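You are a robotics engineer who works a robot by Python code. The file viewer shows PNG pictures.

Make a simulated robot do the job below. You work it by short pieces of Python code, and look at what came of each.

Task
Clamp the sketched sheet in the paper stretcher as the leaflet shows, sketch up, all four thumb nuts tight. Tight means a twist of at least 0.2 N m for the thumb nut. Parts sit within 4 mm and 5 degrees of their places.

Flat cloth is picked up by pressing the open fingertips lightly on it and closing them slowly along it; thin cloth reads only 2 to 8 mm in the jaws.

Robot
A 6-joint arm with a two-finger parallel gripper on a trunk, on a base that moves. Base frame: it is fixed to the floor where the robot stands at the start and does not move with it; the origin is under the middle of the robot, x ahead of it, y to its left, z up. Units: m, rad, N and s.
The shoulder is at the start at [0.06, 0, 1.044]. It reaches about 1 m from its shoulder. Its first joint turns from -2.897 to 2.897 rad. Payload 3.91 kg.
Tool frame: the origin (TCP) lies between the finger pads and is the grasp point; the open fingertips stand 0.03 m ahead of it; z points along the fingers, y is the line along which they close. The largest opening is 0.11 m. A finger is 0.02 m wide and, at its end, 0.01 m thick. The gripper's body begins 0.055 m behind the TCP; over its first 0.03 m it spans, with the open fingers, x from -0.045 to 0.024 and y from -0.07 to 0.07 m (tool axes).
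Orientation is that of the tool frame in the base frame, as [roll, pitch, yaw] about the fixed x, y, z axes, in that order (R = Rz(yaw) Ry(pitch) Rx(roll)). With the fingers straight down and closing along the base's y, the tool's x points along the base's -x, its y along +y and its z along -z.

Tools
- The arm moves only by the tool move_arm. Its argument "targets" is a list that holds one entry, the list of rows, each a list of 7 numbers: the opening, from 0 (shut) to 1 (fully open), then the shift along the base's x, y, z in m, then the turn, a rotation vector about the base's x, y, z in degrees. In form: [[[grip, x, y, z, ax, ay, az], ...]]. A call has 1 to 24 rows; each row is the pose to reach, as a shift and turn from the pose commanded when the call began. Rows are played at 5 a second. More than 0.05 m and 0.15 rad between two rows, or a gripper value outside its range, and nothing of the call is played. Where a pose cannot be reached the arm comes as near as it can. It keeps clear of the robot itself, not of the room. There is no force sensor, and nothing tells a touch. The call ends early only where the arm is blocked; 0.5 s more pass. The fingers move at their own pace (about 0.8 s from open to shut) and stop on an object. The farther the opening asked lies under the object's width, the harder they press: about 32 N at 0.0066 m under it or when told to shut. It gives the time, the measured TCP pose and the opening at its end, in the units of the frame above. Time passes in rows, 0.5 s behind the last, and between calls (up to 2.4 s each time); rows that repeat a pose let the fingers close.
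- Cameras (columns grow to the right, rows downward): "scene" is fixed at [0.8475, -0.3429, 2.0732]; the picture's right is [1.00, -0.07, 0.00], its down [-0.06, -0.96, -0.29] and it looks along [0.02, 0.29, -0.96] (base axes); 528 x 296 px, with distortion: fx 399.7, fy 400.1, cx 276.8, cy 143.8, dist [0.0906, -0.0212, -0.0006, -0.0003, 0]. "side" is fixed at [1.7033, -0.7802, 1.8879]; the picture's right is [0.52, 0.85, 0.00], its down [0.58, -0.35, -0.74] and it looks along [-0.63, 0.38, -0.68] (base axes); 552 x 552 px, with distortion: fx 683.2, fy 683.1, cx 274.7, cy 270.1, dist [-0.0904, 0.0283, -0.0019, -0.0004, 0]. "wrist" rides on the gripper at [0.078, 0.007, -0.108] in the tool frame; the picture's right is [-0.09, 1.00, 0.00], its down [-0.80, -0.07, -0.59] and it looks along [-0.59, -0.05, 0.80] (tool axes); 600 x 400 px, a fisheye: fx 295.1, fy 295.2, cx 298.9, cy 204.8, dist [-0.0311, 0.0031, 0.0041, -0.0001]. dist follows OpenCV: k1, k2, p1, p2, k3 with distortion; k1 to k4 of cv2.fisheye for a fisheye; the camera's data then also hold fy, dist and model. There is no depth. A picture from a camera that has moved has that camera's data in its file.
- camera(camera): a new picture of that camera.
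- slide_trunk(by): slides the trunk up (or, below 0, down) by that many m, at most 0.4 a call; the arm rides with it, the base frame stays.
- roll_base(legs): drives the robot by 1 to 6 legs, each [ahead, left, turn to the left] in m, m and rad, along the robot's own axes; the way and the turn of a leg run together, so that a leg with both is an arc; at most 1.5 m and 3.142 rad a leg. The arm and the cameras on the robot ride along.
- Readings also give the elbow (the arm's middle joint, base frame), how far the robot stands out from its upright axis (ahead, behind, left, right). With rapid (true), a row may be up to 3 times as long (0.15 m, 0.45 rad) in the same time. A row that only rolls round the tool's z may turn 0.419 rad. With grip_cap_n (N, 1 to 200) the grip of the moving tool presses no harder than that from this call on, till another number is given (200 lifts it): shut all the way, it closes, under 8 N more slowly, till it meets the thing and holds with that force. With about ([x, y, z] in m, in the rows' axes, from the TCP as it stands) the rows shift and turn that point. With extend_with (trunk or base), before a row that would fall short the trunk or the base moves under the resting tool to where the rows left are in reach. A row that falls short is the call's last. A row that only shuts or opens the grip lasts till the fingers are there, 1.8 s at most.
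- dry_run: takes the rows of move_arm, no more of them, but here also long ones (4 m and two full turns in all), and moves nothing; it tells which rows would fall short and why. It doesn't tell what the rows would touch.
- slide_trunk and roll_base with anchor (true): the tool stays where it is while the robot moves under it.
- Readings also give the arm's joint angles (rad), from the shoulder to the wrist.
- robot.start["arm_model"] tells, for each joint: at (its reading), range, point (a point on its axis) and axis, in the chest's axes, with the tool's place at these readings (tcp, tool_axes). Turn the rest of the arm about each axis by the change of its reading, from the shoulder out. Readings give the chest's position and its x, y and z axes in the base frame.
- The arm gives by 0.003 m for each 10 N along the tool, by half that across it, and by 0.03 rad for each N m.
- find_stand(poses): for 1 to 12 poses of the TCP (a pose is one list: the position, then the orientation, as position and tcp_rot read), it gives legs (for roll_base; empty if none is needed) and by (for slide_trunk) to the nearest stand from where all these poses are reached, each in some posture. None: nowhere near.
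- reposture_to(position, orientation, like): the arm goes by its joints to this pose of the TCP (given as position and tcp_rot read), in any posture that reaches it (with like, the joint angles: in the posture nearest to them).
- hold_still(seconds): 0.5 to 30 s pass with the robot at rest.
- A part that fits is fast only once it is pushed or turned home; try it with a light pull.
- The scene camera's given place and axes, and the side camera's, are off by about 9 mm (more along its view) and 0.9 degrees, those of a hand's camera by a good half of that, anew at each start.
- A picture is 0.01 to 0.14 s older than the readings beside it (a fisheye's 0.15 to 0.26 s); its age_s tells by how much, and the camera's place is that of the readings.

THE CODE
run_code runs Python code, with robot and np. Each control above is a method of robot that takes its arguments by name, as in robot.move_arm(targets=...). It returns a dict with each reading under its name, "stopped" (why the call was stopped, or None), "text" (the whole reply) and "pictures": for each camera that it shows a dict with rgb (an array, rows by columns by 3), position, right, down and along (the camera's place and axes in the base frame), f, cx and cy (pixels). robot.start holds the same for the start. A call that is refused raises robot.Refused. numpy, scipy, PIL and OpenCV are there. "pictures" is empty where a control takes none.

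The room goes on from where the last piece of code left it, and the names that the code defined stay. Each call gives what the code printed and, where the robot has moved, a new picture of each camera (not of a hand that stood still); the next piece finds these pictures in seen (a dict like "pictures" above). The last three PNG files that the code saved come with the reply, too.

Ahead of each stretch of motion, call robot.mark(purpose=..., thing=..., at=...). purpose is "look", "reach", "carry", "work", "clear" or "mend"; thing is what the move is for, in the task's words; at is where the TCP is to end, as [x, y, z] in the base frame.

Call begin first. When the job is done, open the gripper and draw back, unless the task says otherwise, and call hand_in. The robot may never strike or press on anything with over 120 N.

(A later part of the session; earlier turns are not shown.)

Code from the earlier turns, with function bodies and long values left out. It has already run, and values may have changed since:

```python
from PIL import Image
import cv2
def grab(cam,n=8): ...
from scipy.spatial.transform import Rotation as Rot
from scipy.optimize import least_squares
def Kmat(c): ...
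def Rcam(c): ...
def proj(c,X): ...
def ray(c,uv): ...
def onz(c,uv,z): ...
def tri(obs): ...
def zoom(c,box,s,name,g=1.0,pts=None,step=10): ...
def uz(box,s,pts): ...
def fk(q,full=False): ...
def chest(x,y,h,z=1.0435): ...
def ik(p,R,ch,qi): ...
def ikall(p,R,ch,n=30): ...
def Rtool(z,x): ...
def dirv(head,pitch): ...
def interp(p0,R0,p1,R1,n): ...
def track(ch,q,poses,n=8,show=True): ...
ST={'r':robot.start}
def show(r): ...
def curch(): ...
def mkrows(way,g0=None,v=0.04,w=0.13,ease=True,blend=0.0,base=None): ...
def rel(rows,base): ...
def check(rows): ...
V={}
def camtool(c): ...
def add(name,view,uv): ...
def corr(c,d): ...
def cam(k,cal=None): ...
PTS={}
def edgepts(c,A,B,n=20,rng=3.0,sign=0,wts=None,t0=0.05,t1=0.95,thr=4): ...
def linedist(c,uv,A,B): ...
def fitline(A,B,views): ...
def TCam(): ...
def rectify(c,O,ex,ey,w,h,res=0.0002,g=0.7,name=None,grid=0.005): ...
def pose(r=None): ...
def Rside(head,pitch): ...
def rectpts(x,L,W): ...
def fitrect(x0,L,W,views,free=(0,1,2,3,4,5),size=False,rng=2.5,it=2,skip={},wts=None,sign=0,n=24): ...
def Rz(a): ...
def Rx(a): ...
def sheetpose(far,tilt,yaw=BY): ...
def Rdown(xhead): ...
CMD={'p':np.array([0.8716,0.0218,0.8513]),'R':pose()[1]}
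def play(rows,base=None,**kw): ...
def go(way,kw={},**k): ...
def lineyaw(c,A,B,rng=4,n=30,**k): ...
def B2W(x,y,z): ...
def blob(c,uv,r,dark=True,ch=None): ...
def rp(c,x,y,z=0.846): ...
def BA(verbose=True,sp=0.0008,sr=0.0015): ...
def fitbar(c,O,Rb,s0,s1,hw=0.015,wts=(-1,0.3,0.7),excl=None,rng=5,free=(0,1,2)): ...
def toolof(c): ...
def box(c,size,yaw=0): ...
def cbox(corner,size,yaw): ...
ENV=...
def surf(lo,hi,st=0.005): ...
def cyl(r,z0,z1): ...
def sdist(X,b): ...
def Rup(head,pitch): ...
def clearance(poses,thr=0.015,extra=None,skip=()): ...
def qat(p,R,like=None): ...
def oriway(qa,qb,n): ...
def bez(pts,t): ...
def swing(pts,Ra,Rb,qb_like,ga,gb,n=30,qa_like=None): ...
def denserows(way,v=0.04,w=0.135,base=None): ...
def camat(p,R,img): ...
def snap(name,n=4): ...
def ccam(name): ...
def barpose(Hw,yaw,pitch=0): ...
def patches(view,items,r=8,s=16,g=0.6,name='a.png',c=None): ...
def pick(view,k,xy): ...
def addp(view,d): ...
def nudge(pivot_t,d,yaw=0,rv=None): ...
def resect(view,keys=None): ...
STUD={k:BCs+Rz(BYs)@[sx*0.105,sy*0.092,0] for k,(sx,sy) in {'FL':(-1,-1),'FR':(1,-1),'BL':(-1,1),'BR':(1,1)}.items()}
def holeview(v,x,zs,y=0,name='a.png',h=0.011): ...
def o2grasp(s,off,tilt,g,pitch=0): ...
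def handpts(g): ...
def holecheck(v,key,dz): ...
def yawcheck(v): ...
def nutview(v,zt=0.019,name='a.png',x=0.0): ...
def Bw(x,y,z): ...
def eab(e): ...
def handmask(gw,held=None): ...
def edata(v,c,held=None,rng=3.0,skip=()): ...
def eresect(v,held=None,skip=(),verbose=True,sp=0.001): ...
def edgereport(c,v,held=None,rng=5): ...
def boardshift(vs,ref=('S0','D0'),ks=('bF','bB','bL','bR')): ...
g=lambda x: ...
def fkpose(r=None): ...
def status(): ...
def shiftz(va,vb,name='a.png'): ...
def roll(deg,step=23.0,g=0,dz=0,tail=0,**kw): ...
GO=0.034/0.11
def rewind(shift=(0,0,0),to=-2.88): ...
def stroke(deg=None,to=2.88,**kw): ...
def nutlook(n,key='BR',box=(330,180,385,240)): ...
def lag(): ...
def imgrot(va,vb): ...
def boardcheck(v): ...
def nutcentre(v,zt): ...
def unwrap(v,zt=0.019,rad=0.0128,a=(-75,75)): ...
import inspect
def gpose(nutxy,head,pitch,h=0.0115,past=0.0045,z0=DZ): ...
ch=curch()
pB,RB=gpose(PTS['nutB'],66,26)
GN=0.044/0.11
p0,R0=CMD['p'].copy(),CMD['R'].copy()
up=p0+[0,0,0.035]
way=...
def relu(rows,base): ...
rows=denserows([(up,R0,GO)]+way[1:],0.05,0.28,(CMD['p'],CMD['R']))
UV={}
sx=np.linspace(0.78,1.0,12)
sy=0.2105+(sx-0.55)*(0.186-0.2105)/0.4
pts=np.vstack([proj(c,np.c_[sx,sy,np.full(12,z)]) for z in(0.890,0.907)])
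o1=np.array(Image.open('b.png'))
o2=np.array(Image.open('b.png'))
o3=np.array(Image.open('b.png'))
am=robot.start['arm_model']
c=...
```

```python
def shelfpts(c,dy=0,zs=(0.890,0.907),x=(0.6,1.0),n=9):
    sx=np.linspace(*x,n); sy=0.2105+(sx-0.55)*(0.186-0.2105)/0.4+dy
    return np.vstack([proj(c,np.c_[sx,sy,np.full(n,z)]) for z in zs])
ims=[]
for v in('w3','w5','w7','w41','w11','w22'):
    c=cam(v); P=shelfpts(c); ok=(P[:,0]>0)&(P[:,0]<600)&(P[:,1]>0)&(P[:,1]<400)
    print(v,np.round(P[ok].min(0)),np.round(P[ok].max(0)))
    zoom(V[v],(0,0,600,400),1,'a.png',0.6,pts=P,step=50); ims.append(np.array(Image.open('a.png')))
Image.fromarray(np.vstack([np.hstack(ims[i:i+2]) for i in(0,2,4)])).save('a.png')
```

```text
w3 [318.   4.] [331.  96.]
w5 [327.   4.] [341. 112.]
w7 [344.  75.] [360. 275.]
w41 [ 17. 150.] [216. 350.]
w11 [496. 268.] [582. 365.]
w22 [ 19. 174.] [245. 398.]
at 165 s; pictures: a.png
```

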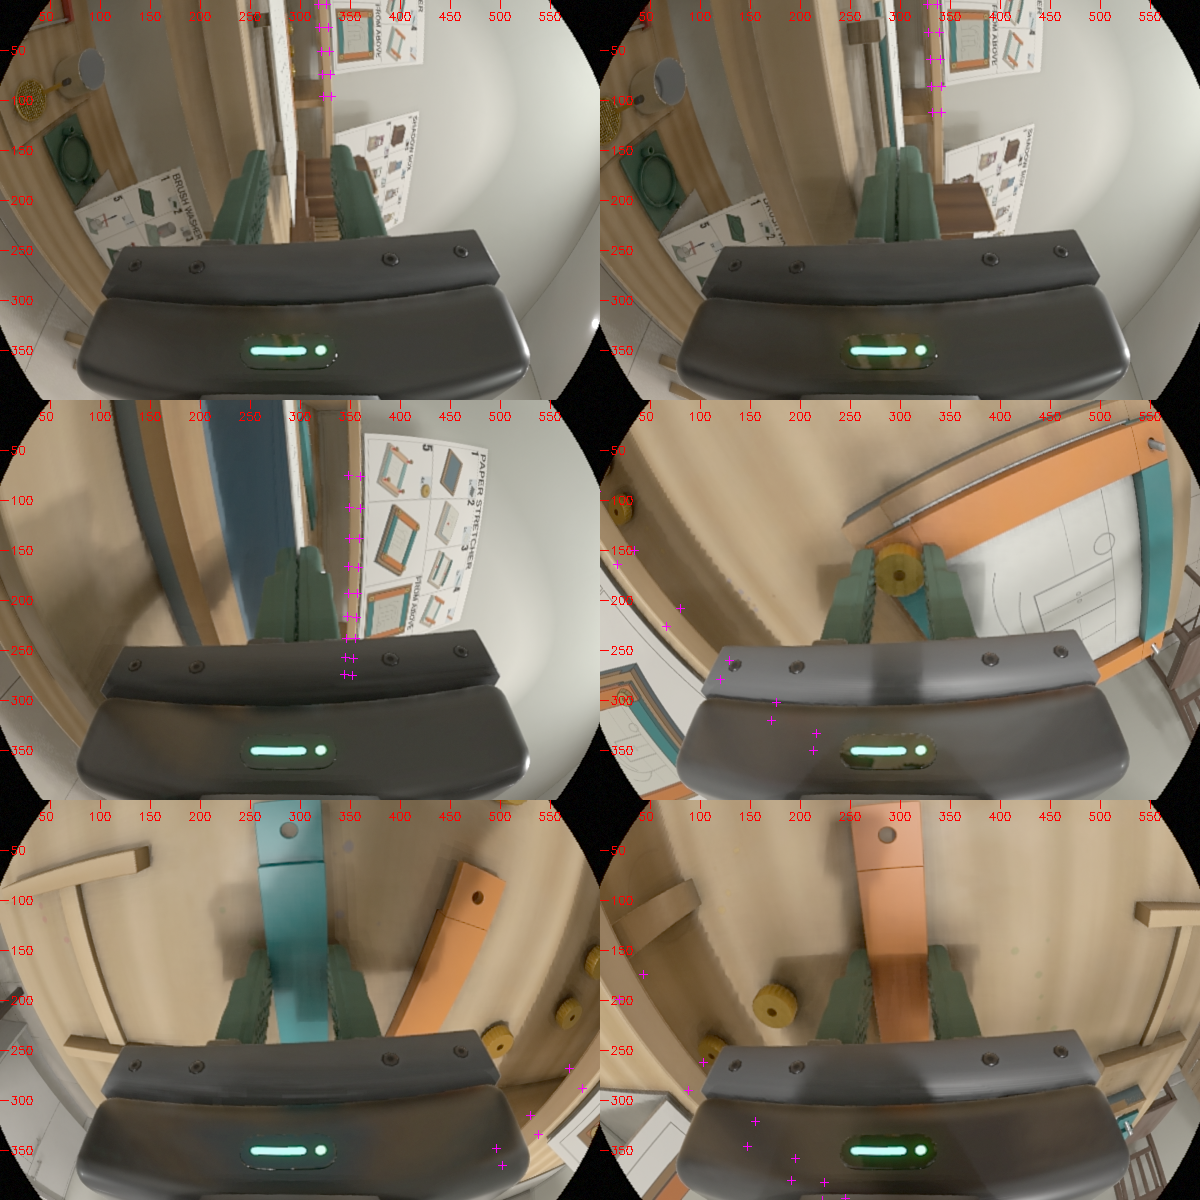

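```python
def shl(x,xs):  # x=(y at 0.9, slope, z)
    return np.array([[xs[0],x[0]+x[1]*(xs[0]-0.9),x[2]],[xs[1],x[0]+x[1]*(xs[1]-0.9),x[2]]])
SV={'w54':(0.78,1.0),'w22':(0.93,1.0),'w11':(0.91,1.0),'w41':(0.70,0.86),'w21':(0.8,1.0),'w10':(0.8,1.0),'w36':(0.6,0.86),'w37':(0.7,0.86),'w3':(0.8,1.0),'w5':(0.85,1.0),'w7':(0.6,0.8),'w17':(0.55,0.9),'w15':(0.55,0.8),'w42':(0.6,0.95)}
def fitsh(x0,rng=3):
    obs=[]
    for v,xs in SV.items():
        c=cam(v); A,B=shl(x0,xs); u=edgepts(c,A,B,n=20,rng=rng)
        if len(u): obs.append((v,c,ray(c,u)))
    def res(x,per=False):
        A,B=shl(x,(0.5,1.1)); o=[]
        for v,c,d in obs:
            n=np.cross(A-c['position'],B-c['position']); n/=np.linalg.norm(n); o.append(d@n*295)
        return o if per else np.concatenate(o)
    f=least_squares(res,x0,loss='cauchy',f_scale=0.7,x_scale=1e-3).x
    print(np.round(f,4),[(o[0],len(r),round(float(np.median(r)),1)) for o,r in zip(obs,res(f,True))]); return f
x=np.array([0.192,-0.0647,0.892])
for i in range(3): x=fitsh(x,4-i*0.7)
SHLOW=x
x=np.array([0.192,-0.0647,0.909])
for i in range(3): x=fitsh(x,4-i*0.7)
SHUP=x
ims=[]
for v,bx in(('w54',(120,0,320,130)),('w22',(0,160,200,290)),('w5',(260,0,460,130)),('w7',(270,60,470,190))):
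    c=cam(v); P=np.vstack([proj(c,np.linspace(*shl(s,(0.6,1.0)),17)) for s in(SHLOW,SHUP)])
    zoom(V[v],bx,3,'a.png',0.6,pts=P,step=50); ims.append(np.array(Image.open('a.png')))
Image.fromarray(np.vstack([np.hstack(ims[i:i+2]) for i in(0,2)])).save('a.png')
```

```text
[ 0.1909 -0.054   0.8921] [('w54', 20, -0.2), ('w22', 17, -0.2), ('w11', 14, 0.3), ('w41', 17, 0.4), ('w21', 13, 0.3), ('w10', 16, -0.3), ('w36', 1, -5.1), ('w37', 1, -0.2), ('w3', 19, 0.1), ('w5', 20, -0.2), ('w7', 20, 0.2), ('w17', 13, 0.3), ('w15', 1, -0.4), ('w42', 8, -1.4)]
[ 0.1906 -0.0531  0.8921] [('w54', 20, -0.3), ('w22', 17, -1.5), ('w11', 14, 0.3), ('w41', 17, 0.4), ('w21', 13, 0.0), ('w10', 16, -0.4), ('w36', 11, 0.8), ('w37', 12, 0.9), ('w3', 20, 0.1), ('w5', 20, -0.1), ('w7', 20, 0.2), ('w17', 13, 0.1), ('w15', 7, -0.9), ('w42', 7, -1.5)]
[ 0.1906 -0.0532  0.8921] [('w54', 20, -0.4), ('w22', 17, -0.3), ('w11', 13, 0.3), ('w41', 17, 0.4), ('w21', 13, -0.0), ('w10', 16, -0.4), ('w36', 11, 0.8), ('w37', 12, 0.8), ('w3', 20, 0.1), ('w5', 20, -0.1), ('w7', 20, 0.2), ('w17', 13, 0.1), ('w15', 7, -0.9), ('w42', 6, -1.5)]
[ 0.1909 -0.0676  0.908 ] [('w54', 16, 0.8), ('w22', 18, 0.0), ('w11', 14, -5.0), ('w21', 13, 0.1), ('w10', 17, 0.4), ('w36', 8, -0.4), ('w37', 9, -0.4), ('w3', 20, -2.9), ('w5', 20, -3.4), ('w7', 20, -3.7), ('w17', 11, -3.8), ('w15', 1, 1.4), ('w42', 6, -0.3)]
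[ 0.1909 -0.0551  0.9076] [('w54', 20, 0.2), ('w22', 18, -0.1), ('w11', 13, 0.1), ('w41', 14, 0.8), ('w21', 12, 0.1), ('w10', 17, -0.2), ('w36', 6, -1.7), ('w37', 10, -0.1), ('w3', 18, -3.0), ('w5', 7, 0.1), ('w7', 4, -0.9), ('w17', 1, 0.7), ('w15', 4, -3.4), ('w42', 6, -1.0)]
[ 0.1905 -0.0534  0.9078] [('w54', 20, 0.2), ('w22', 18, 0.1), ('w11', 13, 0.1), ('w41', 15, 0.6), ('w21', 13, -0.2), ('w10', 17, -0.4), ('w36', 3, 1.6), ('w37', 5, -0.3), ('w3', 5, 0.5), ('w5', 18, -0.8), ('w7', 20, -0.7), ('w17', 11, 0.3), ('w15', 4, -0.6), ('w42', 5, -1.2)]
at 165 s; pictures: a.png
```

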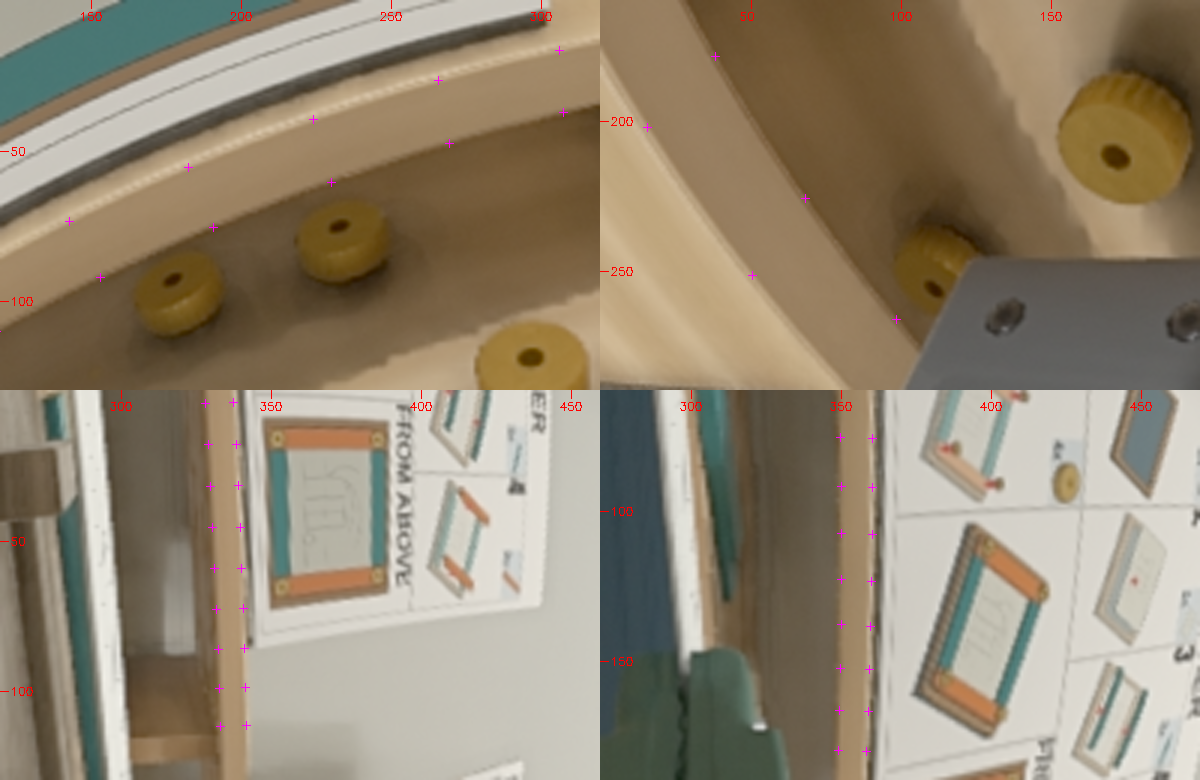

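```python
def wire(lo,hi):
    import itertools
    return np.array(list(itertools.product(*zip(lo,hi))))
ims=[]
for v,w in(('D53','w53'),('D54','w54'),('D38','w38'),('D44','w44')):
    c=cam(v); p,R=V[w]['tp'],V[w]['tR']
    X=np.vstack([wire([-0.045,-0.018,-0.095],[-0.045,0.018,-0.055]),wire([-0.024,-0.056,-0.055],[0.024,0.056,-0.055])])
    u=proj(c,p+X@R.T); m=proj(c,p+R@[0,0,-0.05])[0].astype(int)
    zoom(V[v],(m[0]-40,m[1]-35,m[0]+40,m[1]+35),8,'a.png',0.5,pts=u); ims.append(np.array(Image.open('a.png')))
Image.fromarray(np.vstack([np.hstack(ims[i:i+2]) for i in(0,2)])).save('a.png')
NC=np.array([0.9072,0.2560,0.834]); ND=np.array([0.8551,0.2654,0.834])
for dx in(0.10,0.14,0.18,0.22):
    ch2=(ch[0]+dx*dirv(-3.5,0),ch[1]); o=[]
    for xy in(NC,ND):
        p,R=gpose(xy,86.6,22.5,h=0.012)
        for back in(0,0.09):
            q,e=ik(p-back*R[:,2],R,ch2,ST['r']['joint angles']); o.append((np.round(q[[3,4,5]],2).tolist(),round(e,4)))
    q,e=ik(np.r_[STUD['BL'][:2],0.895],Rdown(0),ch2,np.array([-1.4,1,0,1,0,1,0])); print(dx,o,'BL down',np.round(q,2),round(e,4))
```

```text
0.1 [([1.31, -2.86, 0.57], np.float64(0.0222)), ([1.61, -2.86, 0.71], np.float64(0.0257)), ([1.27, -2.86, 0.56], np.float64(0.0033)), ([1.57, -2.86, 0.7], np.float64(0.0052))] BL down [-1.52  1.28  0.    0.46 -0.    1.4  -0.8 ] 0.0
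0.14 [([1.3, -2.86, 0.57], np.float64(0.0081)), ([1.6, -2.86, 0.71], np.float64(0.0103)), ([1.25, -2.76, 0.56], np.float64(0.0)), ([1.55, -2.78, 0.7], np.float64(0.0))] BL down [-1.56  1.39  0.    0.22 -0.    1.52 -0.77] 0.0
0.18 [([1.28, -2.81, 0.57], np.float64(0.0)), ([1.57, -2.82, 0.71], np.float64(0.0)), ([1.21, -2.64, 0.57], np.float64(0.0)), ([1.51, -2.66, 0.7], np.float64(0.0))] BL down [-1.59  1.48  0.    0.03 -0.    1.6  -0.73] 0.0122
0.22 [([1.25, -2.68, 0.58], np.float64(0.0)), ([1.54, -2.7, 0.71], np.float64(0.0)), ([1.16, -2.5, 0.57], np.float64(0.0)), ([1.46, -2.54, 0.7], np.float64(0.0))] BL down [-1.62  1.48  0.    0.03 -0.01  1.55 -0.7 ] 0.0365
at 165 s; pictures: a.png
```

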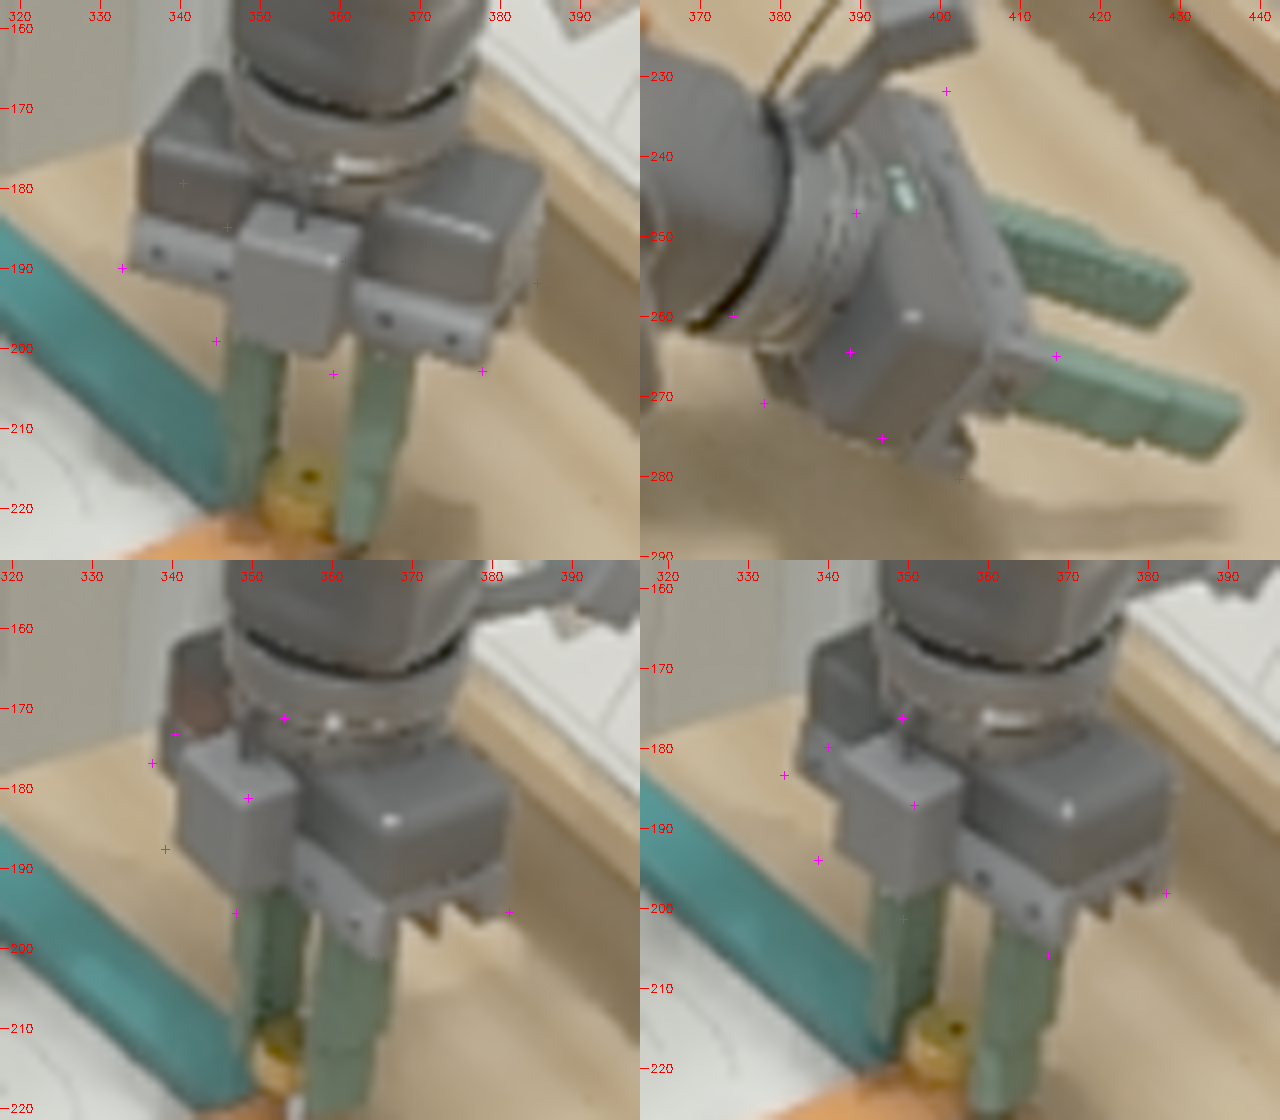

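```python
ENV['shelf_old']=None; ENV.pop('shelf_old')
NB=np.array([0.9323,0.1766,0.834])
pB,RB=gpose(NB,66,26,h=0.0122,past=0.005)
rows=mkrows([(pB,RB,GN)],base=(CMD['p'],CMD['R']),v=0.018)
rows+=[(pB,RB,GN),(pB,RB,0)]
check(rows); print(clearance(rows,0.02))
robot.mark(purpose='reach',thing='thumb nut',at=[float(x) for x in pB])
play(rows)
snap('w55'); V['D55']=grab('side',4)
zoom(V['w55'],(220,100,380,220),7,'a.png',0.6,pts=proj(cam('w55'),[NB]),step=20)
zoom(V['D55'],(350,210,490,310),8,'b.png',0.7)
```

```text
rows 7 end q [-0.64  1.13  1.59 -2.71  0.72 -0.19] err 0.0000 step 0.05 minJ6 0.72
{('fing', 'desk'): 3.2, ('bump', 'desk'): 9.0}
{'stopped': None, 'time': 167.5, 'position': [0.9224, 0.1561, 0.843], 'tcp_rot': [-3.138, -1.113, 1.148], 'grip_width': 0.0245, 'joint angles': [-0.646, 1.129, 0.0, 1.585, -2.709, 0.714, -0.192], 'robot x, y, heading': [0.8172, -0.5561, 0.817]}
miss cam [-0.58  0.99  0.03 -0.25  0.15  0.1 ] reading [-1.  -0.4 -1.4]
at 168 s; pictures: scene, wrist, side, a.png, b.png
```

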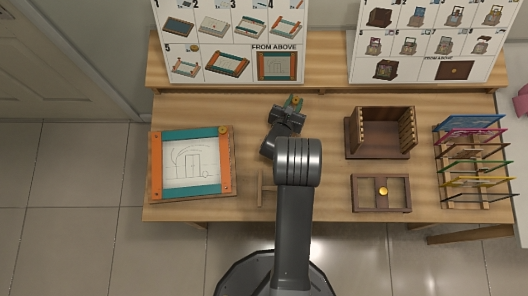

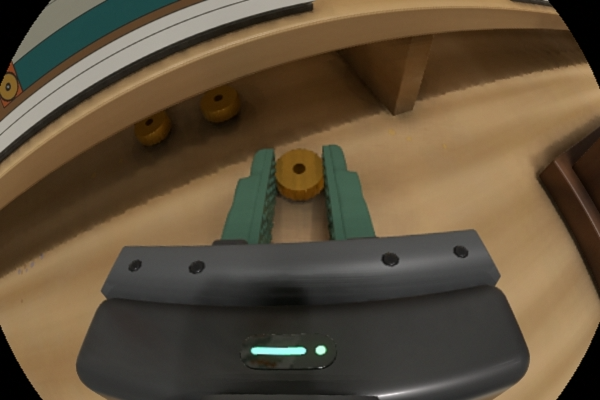

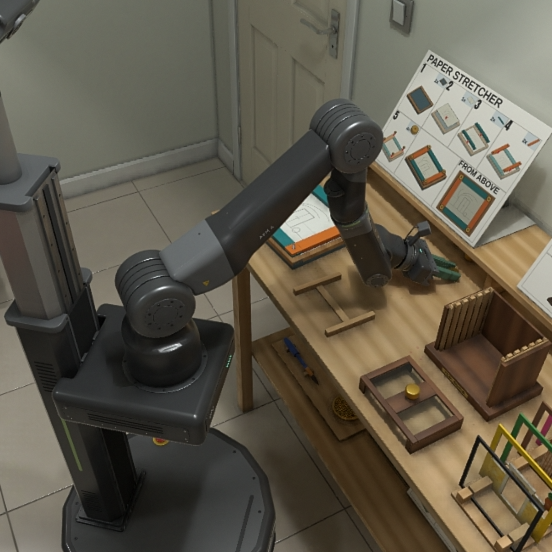

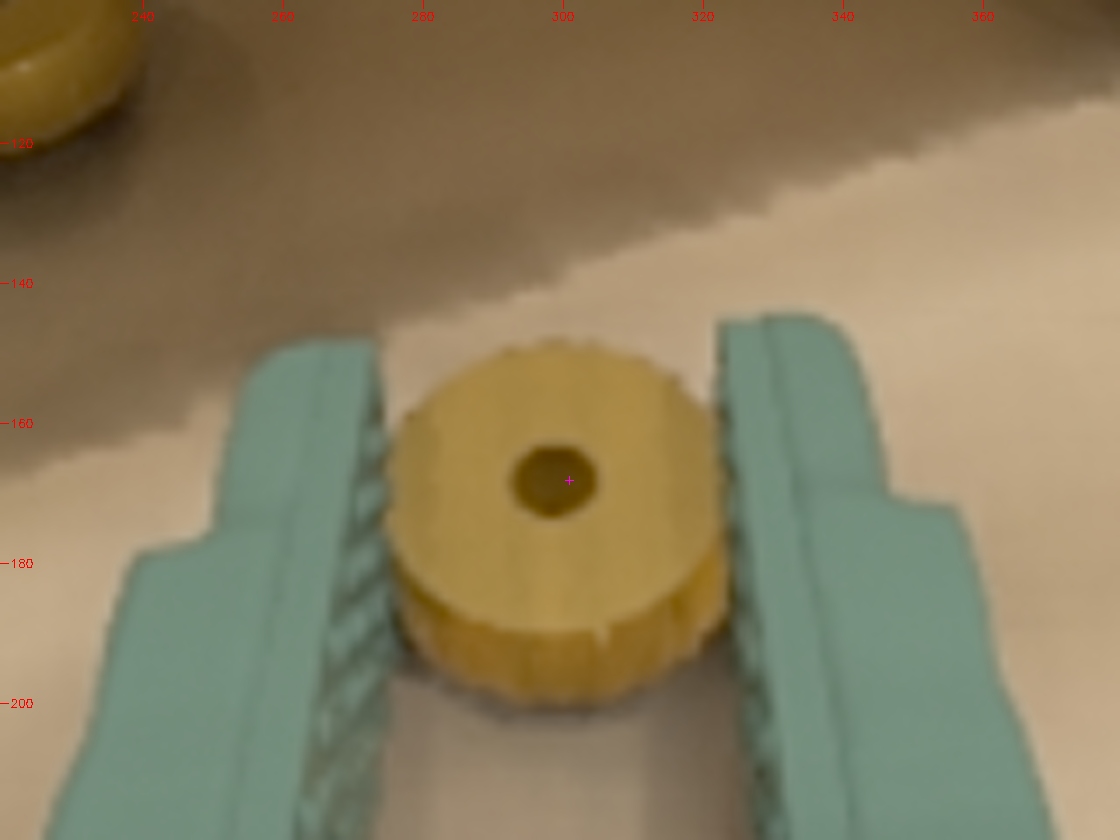

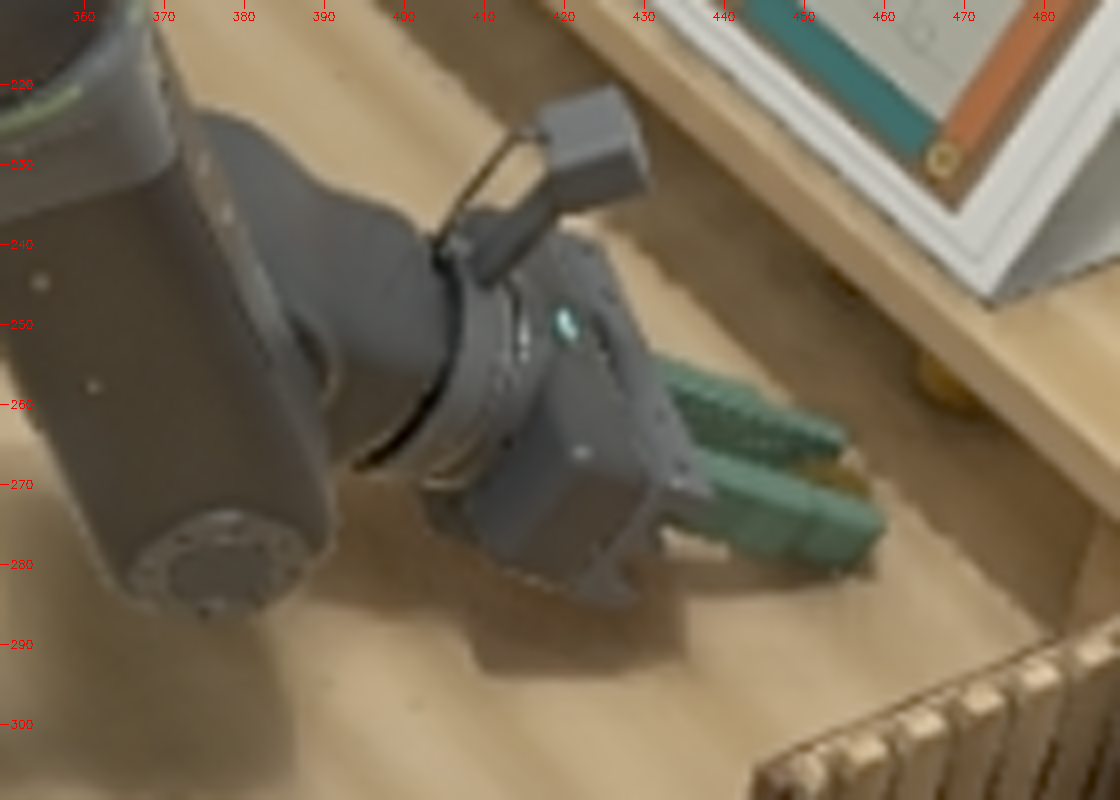

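```python
u=blob(V['w55'],(298.5,168.3),8); 
for nm,c,(p,R) in(('cam',cam('w55'),(V['w55']['tp'],V['w55']['tR'])),('ccam',ccam('w55'),(V['w55']['cp'],V['w55']['tR']))):
    X=onz(c,u,0.834)[0]; print(nm,np.round(u,2),np.round(X,4),'tool',np.round(R.T@(X-p)*1e3,2))
NT=V['w55']['tR'].T@(onz(ccam('w55'),u,0.834)[0]-V['w55']['cp'])
uc=blob(V['w55'],(219,98),4); print('C',uc,np.round(onz(cam('w55'),uc,0.834)[0],4),np.round(onz(ccam('w55'),uc,0.834)[0],4))
def hov(stud,head,pitch,ztop,nt=None):
    R=Rup(head,pitch); return np.r_[np.array(stud)[:2],ztop]-R@(NT if nt is None else nt),R
pH,RH=hov(STUD['BL'],100,26,0.906)
p0,R0=CMD['p'].copy(),CMD['R'].copy()
way=[(p0+[-0.004,-0.009,0.016],R0,0,0.02),(p0+[-0.035,-0.05,0.075],Rup(69,26),0),(pH+[0.07,0.012,0.022],Rup(95,26),0),(pH,RH,0,0.03)]
rows=mkrows(way,base=(p0,R0),v=0.047,blend=1.0); rows.append(rows[-1])
if check(rows)<1e-3:
    cl=clearance(rows[2:],0.03); print(cl)
    if min(cl.values(),default=99)>10:
        robot.mark(purpose='carry',thing='thumb nut',at=[float(x) for x in pH-[0,0,0.028]])
        play(rows); snap('w56'); V['D56']=grab('side',4)
        zoom(V['w56'],(230,130,370,250),8,'a.png',0.6,pts=proj(cam('w56'),[np.r_[STUD['BL'][:2],z] for z in(0.857,0.868)]),step=20)
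        zoom(V['D56'],(260,130,360,210),10,'b.png',0.7)
```

```text
cam [298.65 168.23] [0.9313 0.1771 0.834 ] tool [ 0.16 -0.18 23.75]
ccam [298.65 168.23] [0.9318 0.1761 0.834 ] tool [ 0.17 -0.17 23.72]
C [218.30126244  97.34719138] [0.9086 0.2567 0.834 ] [0.9092 0.2556 0.834 ]
rows 15 end q [-1.39  0.98  1.65 -2.45  0.68 -0.35] err 0.0000 step 0.08 minJ6 0.68
{('fing', 'studBL'): 25.1}
{'stopped': None, 'time': 171.5, 'position': [0.4844, 0.0419, 0.9161], 'tcp_rot': [-3.138, -1.112, 1.746], 'grip_width': 0.0245, 'joint angles': [-1.386, 0.981, 0.0, 1.644, -2.452, 0.674, -0.354], 'robot x, y, heading': [0.8172, -0.5561, 0.817]}
miss cam [-1.09 -1.25 -0.11 -0.37  0.07  0.25] reading [-1.1 -1.6 -0.1]
at 172 s; pictures: scene, wrist, side, a.png, b.png
```

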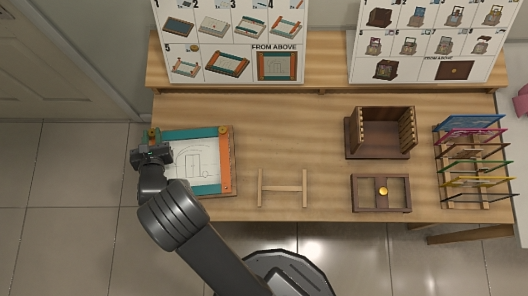

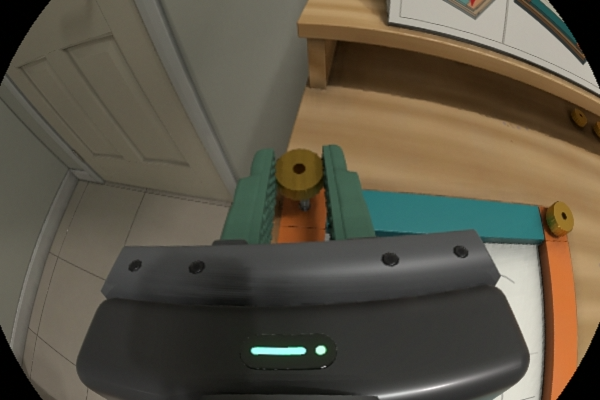

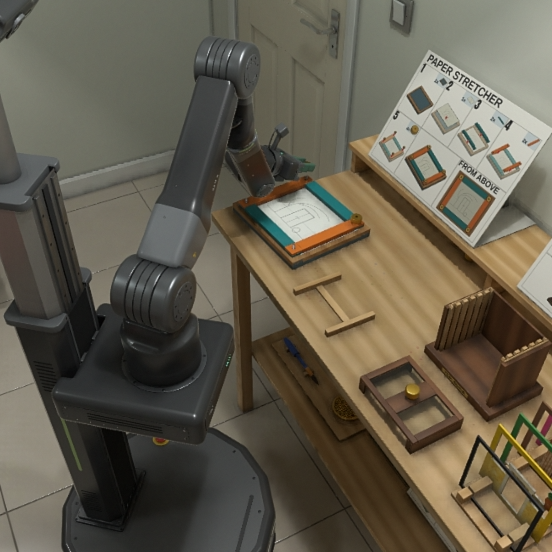

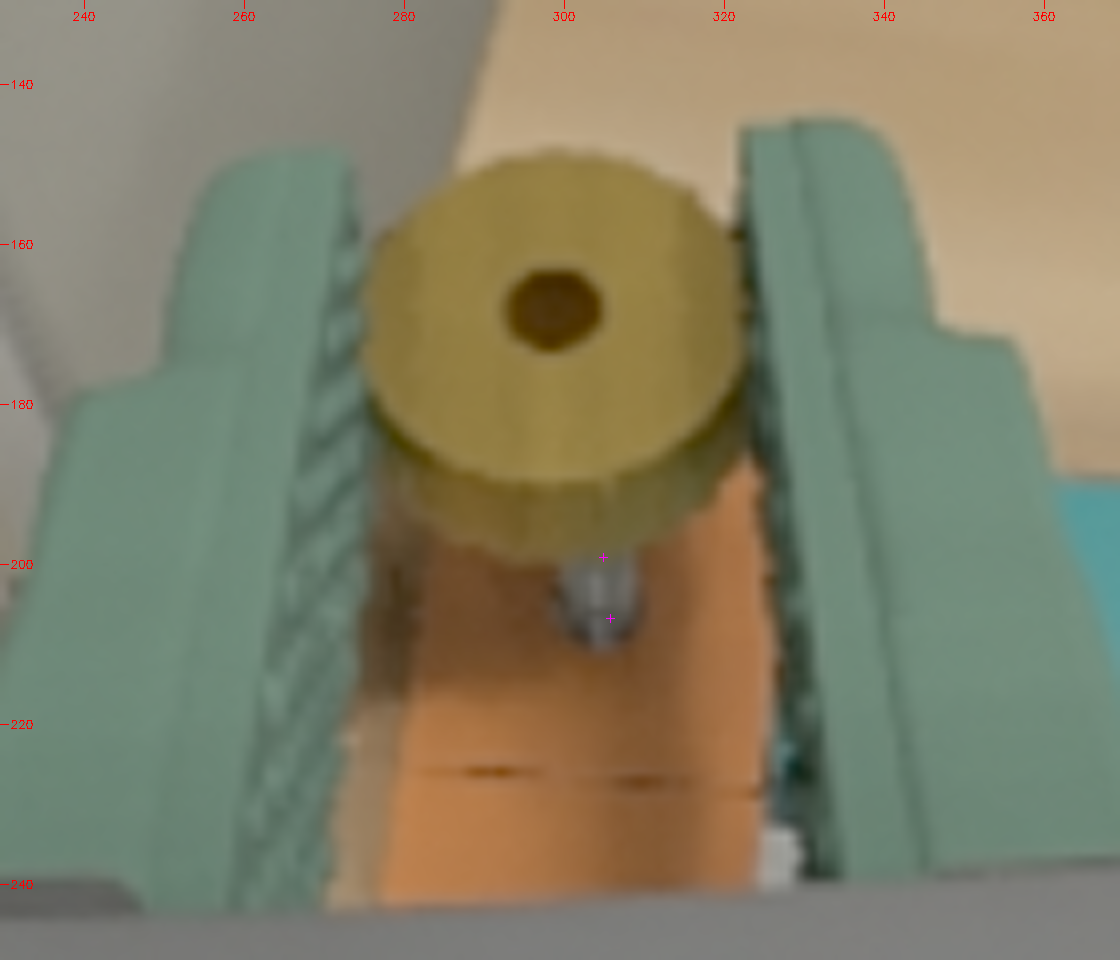

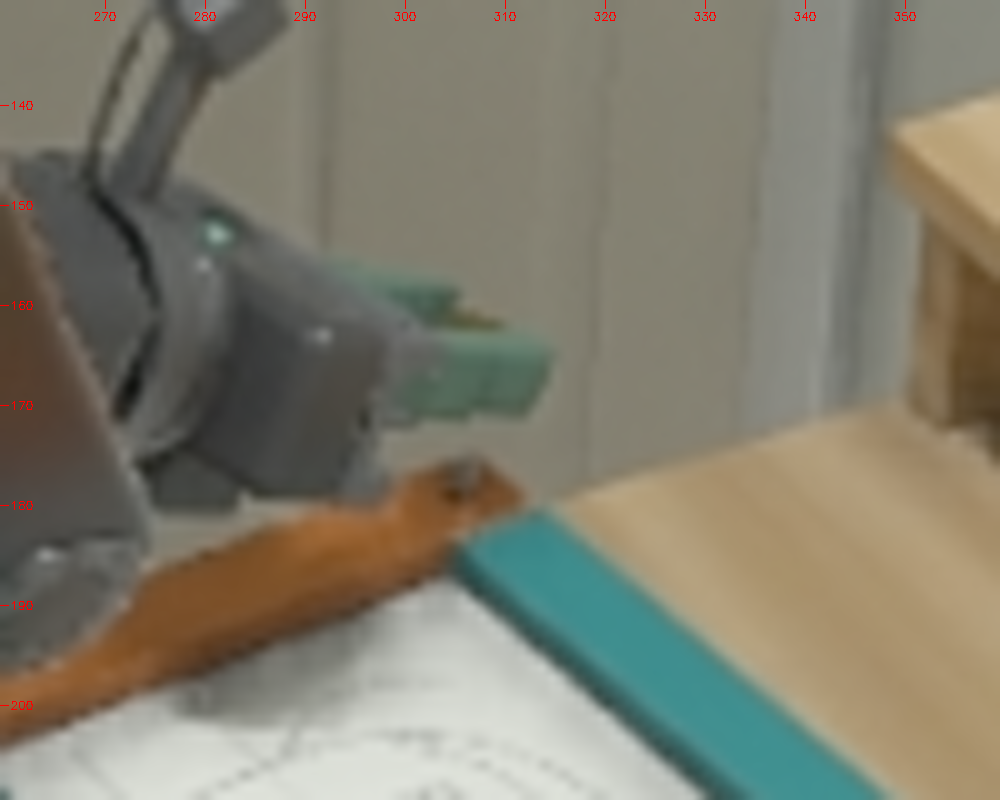

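```python
def studview(v,ctr,head,name='a.png',z=0.857,g=0.6,rad=(0.003,0.004),lev=(0.857,0.868)):
    c=ccam(v); f=dirv(head,0); r_=dirv(head-90,0); O=np.r_[np.array(ctr)[:2],z]
    o=rectify(c,O,r_,f,(-0.016,0.016),(-0.020,0.016),res=0.00004,g=g,grid=0.002)
    o=o.astype(np.float32); lo,hi=np.percentile(o,[0.5,99]); o=np.ascontiguousarray(np.clip((o-lo)/(hi-lo)*255,0,255).astype(np.uint8))
    t=np.linspace(0,2*np.pi,40)
    for zz,rr in((lev[0],rad[0]),(lev[0],rad[1]),(lev[1],rad[0])):
        X=np.c_[O[0]+rr*np.cos(t),O[1]+rr*np.sin(t),np.full(40,zz)]; Y=onz(c,proj(c,X),z)-O
        for a,b_ in zip(Y@r_,Y@f): cv2.circle(o,(int((a+0.016)/0.00004),int((0.016-b_)/0.00004)),1,(0,255,0),-1)
    Image.fromarray(o).save(name)
def nutaxis(v,nt=None):
    c=V[v]; return c['cp']+c['tR']@(NT if nt is None else nt)
snap('w56',8)
print(blob(V['w56'],(298.5,168.3),8), nutaxis('w56'))
s0=onz(ccam('w56'),np.array([304.2,205.5]),0.857)[0]; print(s0)
studview('w56',s0,100)
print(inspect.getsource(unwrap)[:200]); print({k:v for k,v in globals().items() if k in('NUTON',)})
```

```text
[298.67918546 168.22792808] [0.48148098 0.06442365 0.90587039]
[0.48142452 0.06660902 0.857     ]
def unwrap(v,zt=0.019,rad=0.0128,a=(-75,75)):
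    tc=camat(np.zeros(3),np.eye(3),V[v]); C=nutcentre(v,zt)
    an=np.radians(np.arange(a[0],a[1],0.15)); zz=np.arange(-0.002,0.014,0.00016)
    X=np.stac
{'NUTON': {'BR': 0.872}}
at 172 s; pictures: a.png
```

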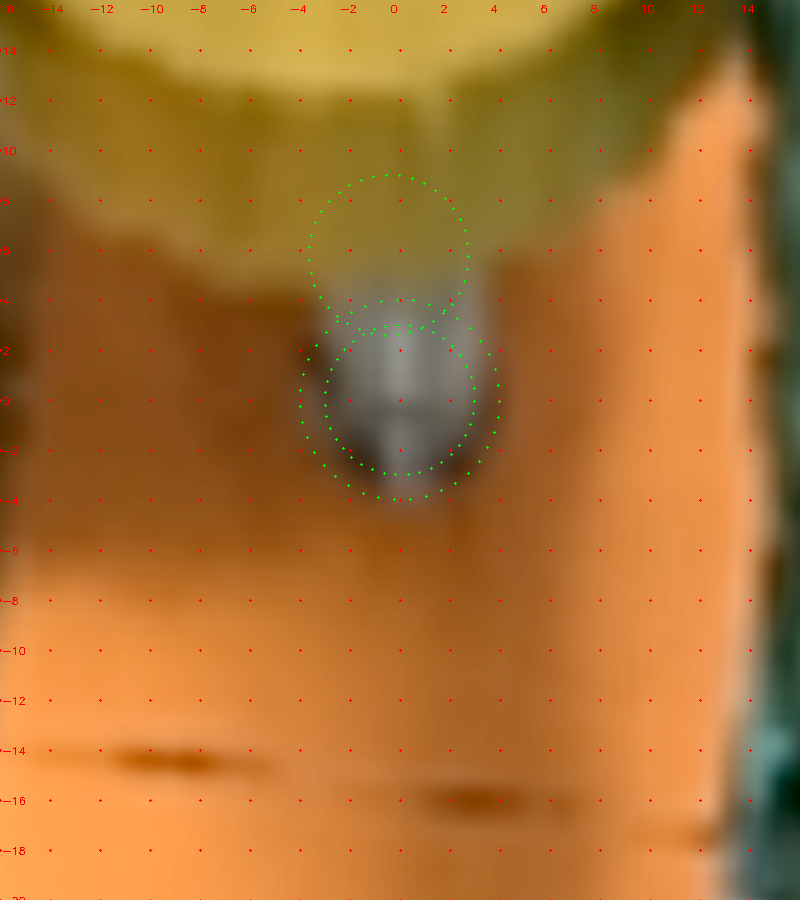

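```python
sBL=s0+0.0003*dirv(10,0)-0.0004*dirv(100,0)
p1,R1=hov(sBL,100,26,0.8848)
p0=CMD['p'].copy()
rows=[(p0+(p1-p0)*[0.7,0.7,0.35],R1,0),(p0+(p1-p0)*[1,1,0.8],R1,0),(p1,R1,0),(p1,R1,0)]
play(rows); snap('w57',8); V['D57']=grab('side',4)
def planes(vs,ctr,head,name='a.png',w=(-0.03,0.075),h=(-0.035,0.03),z=0.857,res=0.0001):
    f=dirv(head,0); r_=dirv(head-90,0); O=np.r_[np.array(ctr)[:2],z]
    Image.fromarray(np.vstack([rectify(ccam(v),O,r_,f,w,h,res=res,g=0.6,grid=0.005) for v in vs])).save(name)
planes(['w56','w57'],sBL,92)
print(blob(V['w57'],(298.5,168.3),8), nutaxis('w57'),sBL)
```

```text
{'stopped': None, 'time': 172.5, 'position': [0.4843, 0.0432, 0.8936], 'tcp_rot': [-3.138, -1.112, 1.744], 'grip_width': 0.0245, 'joint angles': [-1.379, 1.028, 0.0, 1.63, -2.485, 0.696, -0.319], 'robot x, y, heading': [0.8172, -0.5561, 0.817]}
miss cam [-0.77 -0.96 -0.07 -0.3  -0.02  0.22] reading [-1.4 -2.  -1.4]
[298.67860927 168.23413128] [0.48171248 0.0661984  0.88468901] [0.48178942 0.06626719 0.857     ]
at 173 s; pictures: scene, wrist, side, a.png
```

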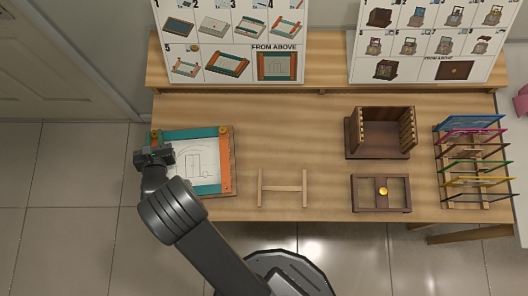

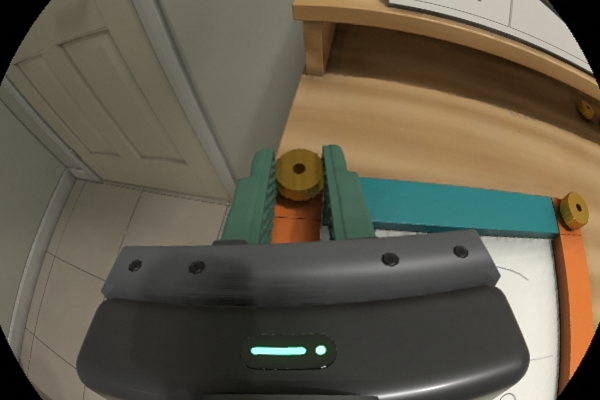

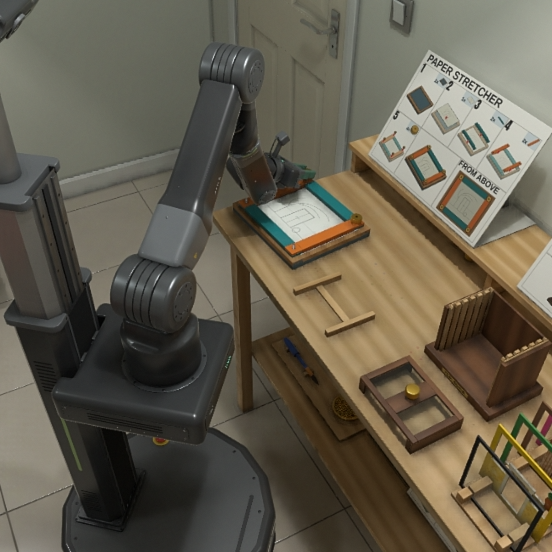

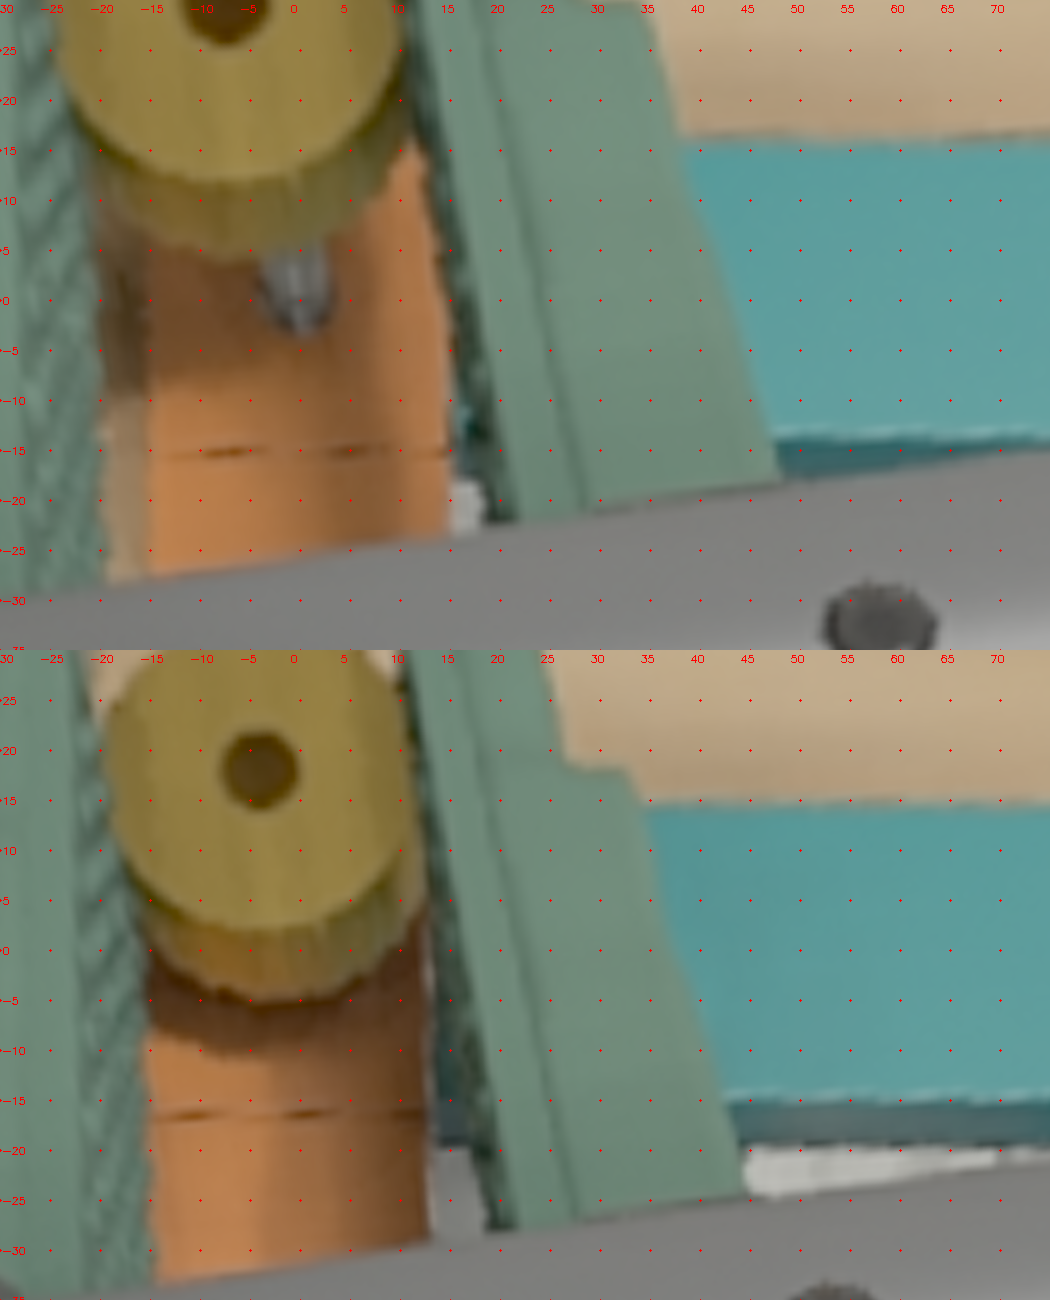

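```python
def gray(v): 
    g=V[v]['frgb'].mean(2); return np.clip(255*(g/255)**0.7,0,255).astype(np.uint8)
hm=np.ones((400,600),np.uint8)*255
cv2.fillPoly(hm,[np.array([[245,138],[352,135],[385,220],[485,220],[545,360],[540,400],[65,400],[110,238],[210,232]])],0)
yy,xx=np.mgrid[:400,:600]; hm[np.hypot(xx-299,yy-205)>285]=0
P0=cv2.goodFeaturesToTrack(gray('w56'),120,0.005,8,mask=hm,blockSize=5)
P1,st,er=cv2.calcOpticalFlowPyrLK(gray('w56'),gray('w57'),P0,None,winSize=(15,15),maxLevel=3)
Pb,_,_=cv2.calcOpticalFlowPyrLK(gray('w57'),gray('w56'),P1,None,winSize=(15,15),maxLevel=3)
ok=(np.linalg.norm(Pb-P0,axis=2)[:,0]<0.3)&(st[:,0]>0); P0=P0[ok,0].astype(float);P1=P1[ok,0].astype(float)
o=cv2.resize(V['w56']['rgb'],None,fx=2,fy=2,interpolation=cv2.INTER_CUBIC)
for i,(a,b_) in enumerate(zip(P0,P1)):
    cv2.line(o,tuple((a*2).astype(int)),tuple((b_*2).astype(int)),(255,0,255),1); cv2.putText(o,str(i),tuple((a*2+3).astype(int)),0,0.4,(255,255,0),1)
Image.fromarray(o).save('a.png')
for v in('w56','w57'):
    print(v,np.round(Rot.from_matrix(V[v]['tR']@V[v]['cR'].T).as_rotvec(degrees=True),2),np.round((V[v]['tp']-V[v]['cp'])*1e3,2))
status()
```

```text
w56 [-0.37  0.07  0.25] [-1.09 -1.25 -0.11]
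w57 [-0.3  -0.02  0.22] [-0.77 -0.96 -0.07]
cmd z 0.8950 fk-cmd [-1.2 -0.4 -2.1] fk rot [-0.47 -0.05  0.01]
at 173 s; pictures: a.png
```

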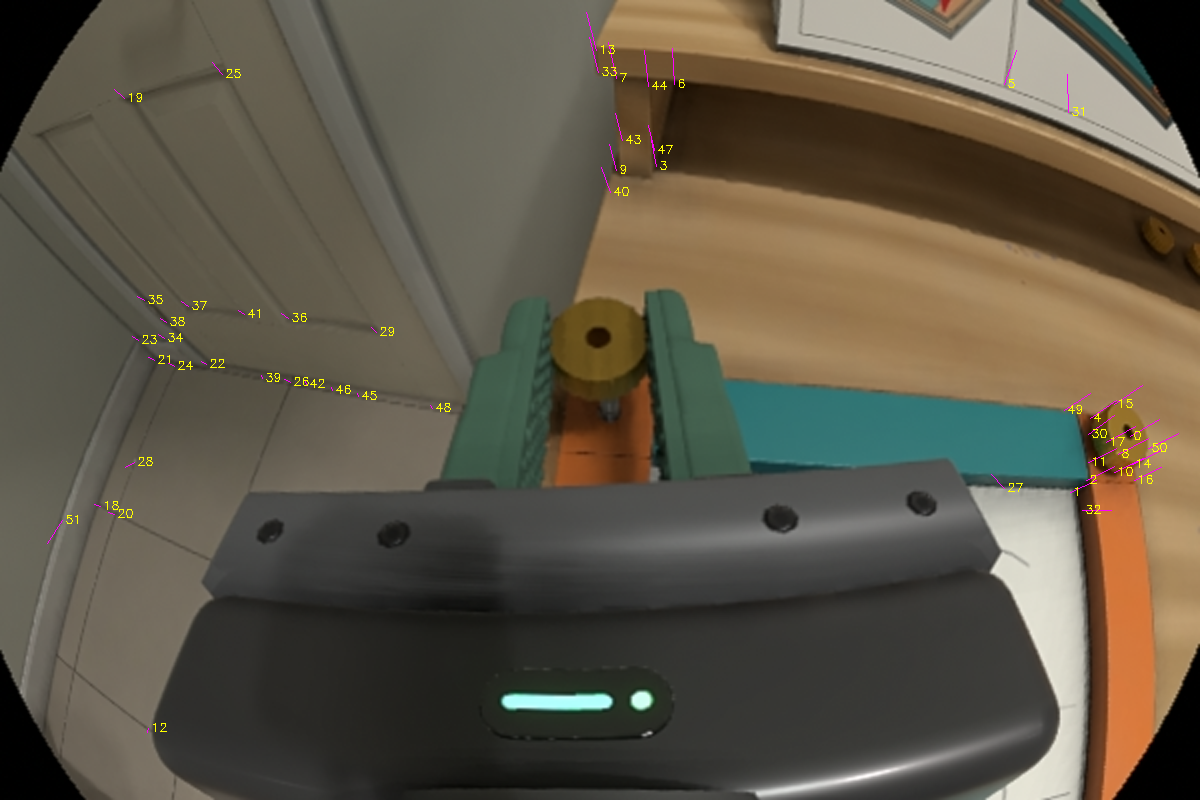

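```python
c0=ccam('w56'); c1=ccam('w57')
X=[];U=[];W=[]
for i,z in[(21,0),(24,0),(18,0),(20,0),(22,0),(9,0.819),(3,0.819),(13,0.908),(33,0.892),(2,0.857)]:
    X.append(onz(c0,P0[i],z)[0]);U.append(P1[i]);W.append(1 if z==0 else 0.6)
dA,dB=onz(c0,P0[22],0.0)[0],onz(c0,P0[48],0.0)[0]; nd=np.cross(dB-dA,[0,0,1]); print(dA,dB)
for i in(19,25,35,37,36,29):
    d=ray(c0,P0[i])[0]; X.append(c0['position']+d*((dA-c0['position'])@nd)/(d@nd));U.append(P1[i]);W.append(1)
a0,a1=blob(V['w56'],(563.5,215.5),3),blob(V['w57'],(578.5,207.5),3); X.append(onz(c0,a0,0.872)[0]);U.append(a1);W.append(2); print('nutA',X[-1])
X,U,W=np.array(X),np.array(U),np.array(W)
f92,r92=dirv(92,0),dirv(2,0); O=np.r_[sBL[:2],0.857]
LN=[((0.045,0.0155),(0.17,0.0155)),((0.06,-0.0145),(0.18,-0.0145)),((0.014,-0.012),(0.014,-0.024))]
LO=[]
for (a,b_),(c_,d_) in LN:
    A,B=O+a*r92+b_*f92,O+c_*r92+d_*f92
    Y=onz(c0,edgepts(c0,A,B,n=20,rng=3.5),0.857); u1=edgepts(c1,A,B,n=20,rng=3.5)
    m=Y.mean(0); dd=np.linalg.svd(Y-m)[2][0] if len(LO)<2 else f92; nn=np.cross(dd,[0,0,1]); LO.append((m,nn,u1)); print(len(Y),len(u1),'shift mm',np.round(np.median((onz(c1,u1,0.857)-m)@nn)*1e3,2),np.round(nn,2),np.round(((Y-m)@nn).std()*1e3,2))
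def c_of(x): return camat(V['w57']['cp']+x[:3]*1e-3,Rot.from_rotvec(x[3:],degrees=True).as_matrix()@V['w57']['tR'],V['w57'])
def res(x):
    c=c_of(x); o=[((proj(c,X)-U)*W[:,None]).ravel()]
    for m,nn,u1 in LO: o.append((onz(c,u1,0.857)-m)@nn*1e3*0.6)
    return np.concatenate(o)
f=least_squares(res,np.zeros(6),loss='cauchy',f_scale=0.4); print(np.round(f.x,2)); print(np.round(res(f.x)[:2*len(X)].reshape(-1,2),1).tolist())
```

```text
[-0.69979546  0.49300388  0.        ] [0.01207349 0.44290857 0.        ]
nutA [0.69201231 0.07415298 0.872     ]
20 20 shift mm 1.56 [ 0.03 -1.    0.  ] 0.44
15 20 shift mm 1.45 [ 0.03 -1.    0.  ] 0.43
20 20 shift mm -2.29 [ 1.    0.03 -0.  ] 0.2
[ 2.13  1.37  0.44 -0.03  0.11  0.04]
[[0.2, 0.2], [0.1, 0.1], [0.1, 0.0], [-0.0, -0.0], [-0.1, -0.0], [-0.1, 0.2], [-0.1, 0.0], [-0.2, 0.1], [-0.3, 0.1], [-0.0, 0.3], [0.3, -0.0], [-0.4, -0.2], [0.1, 0.2], [-0.1, 0.0], [-0.0, -0.1], [-0.7, -0.2], [-0.0, 0.1]]
at 173 s; pictures: none, as the robot has not moved
```

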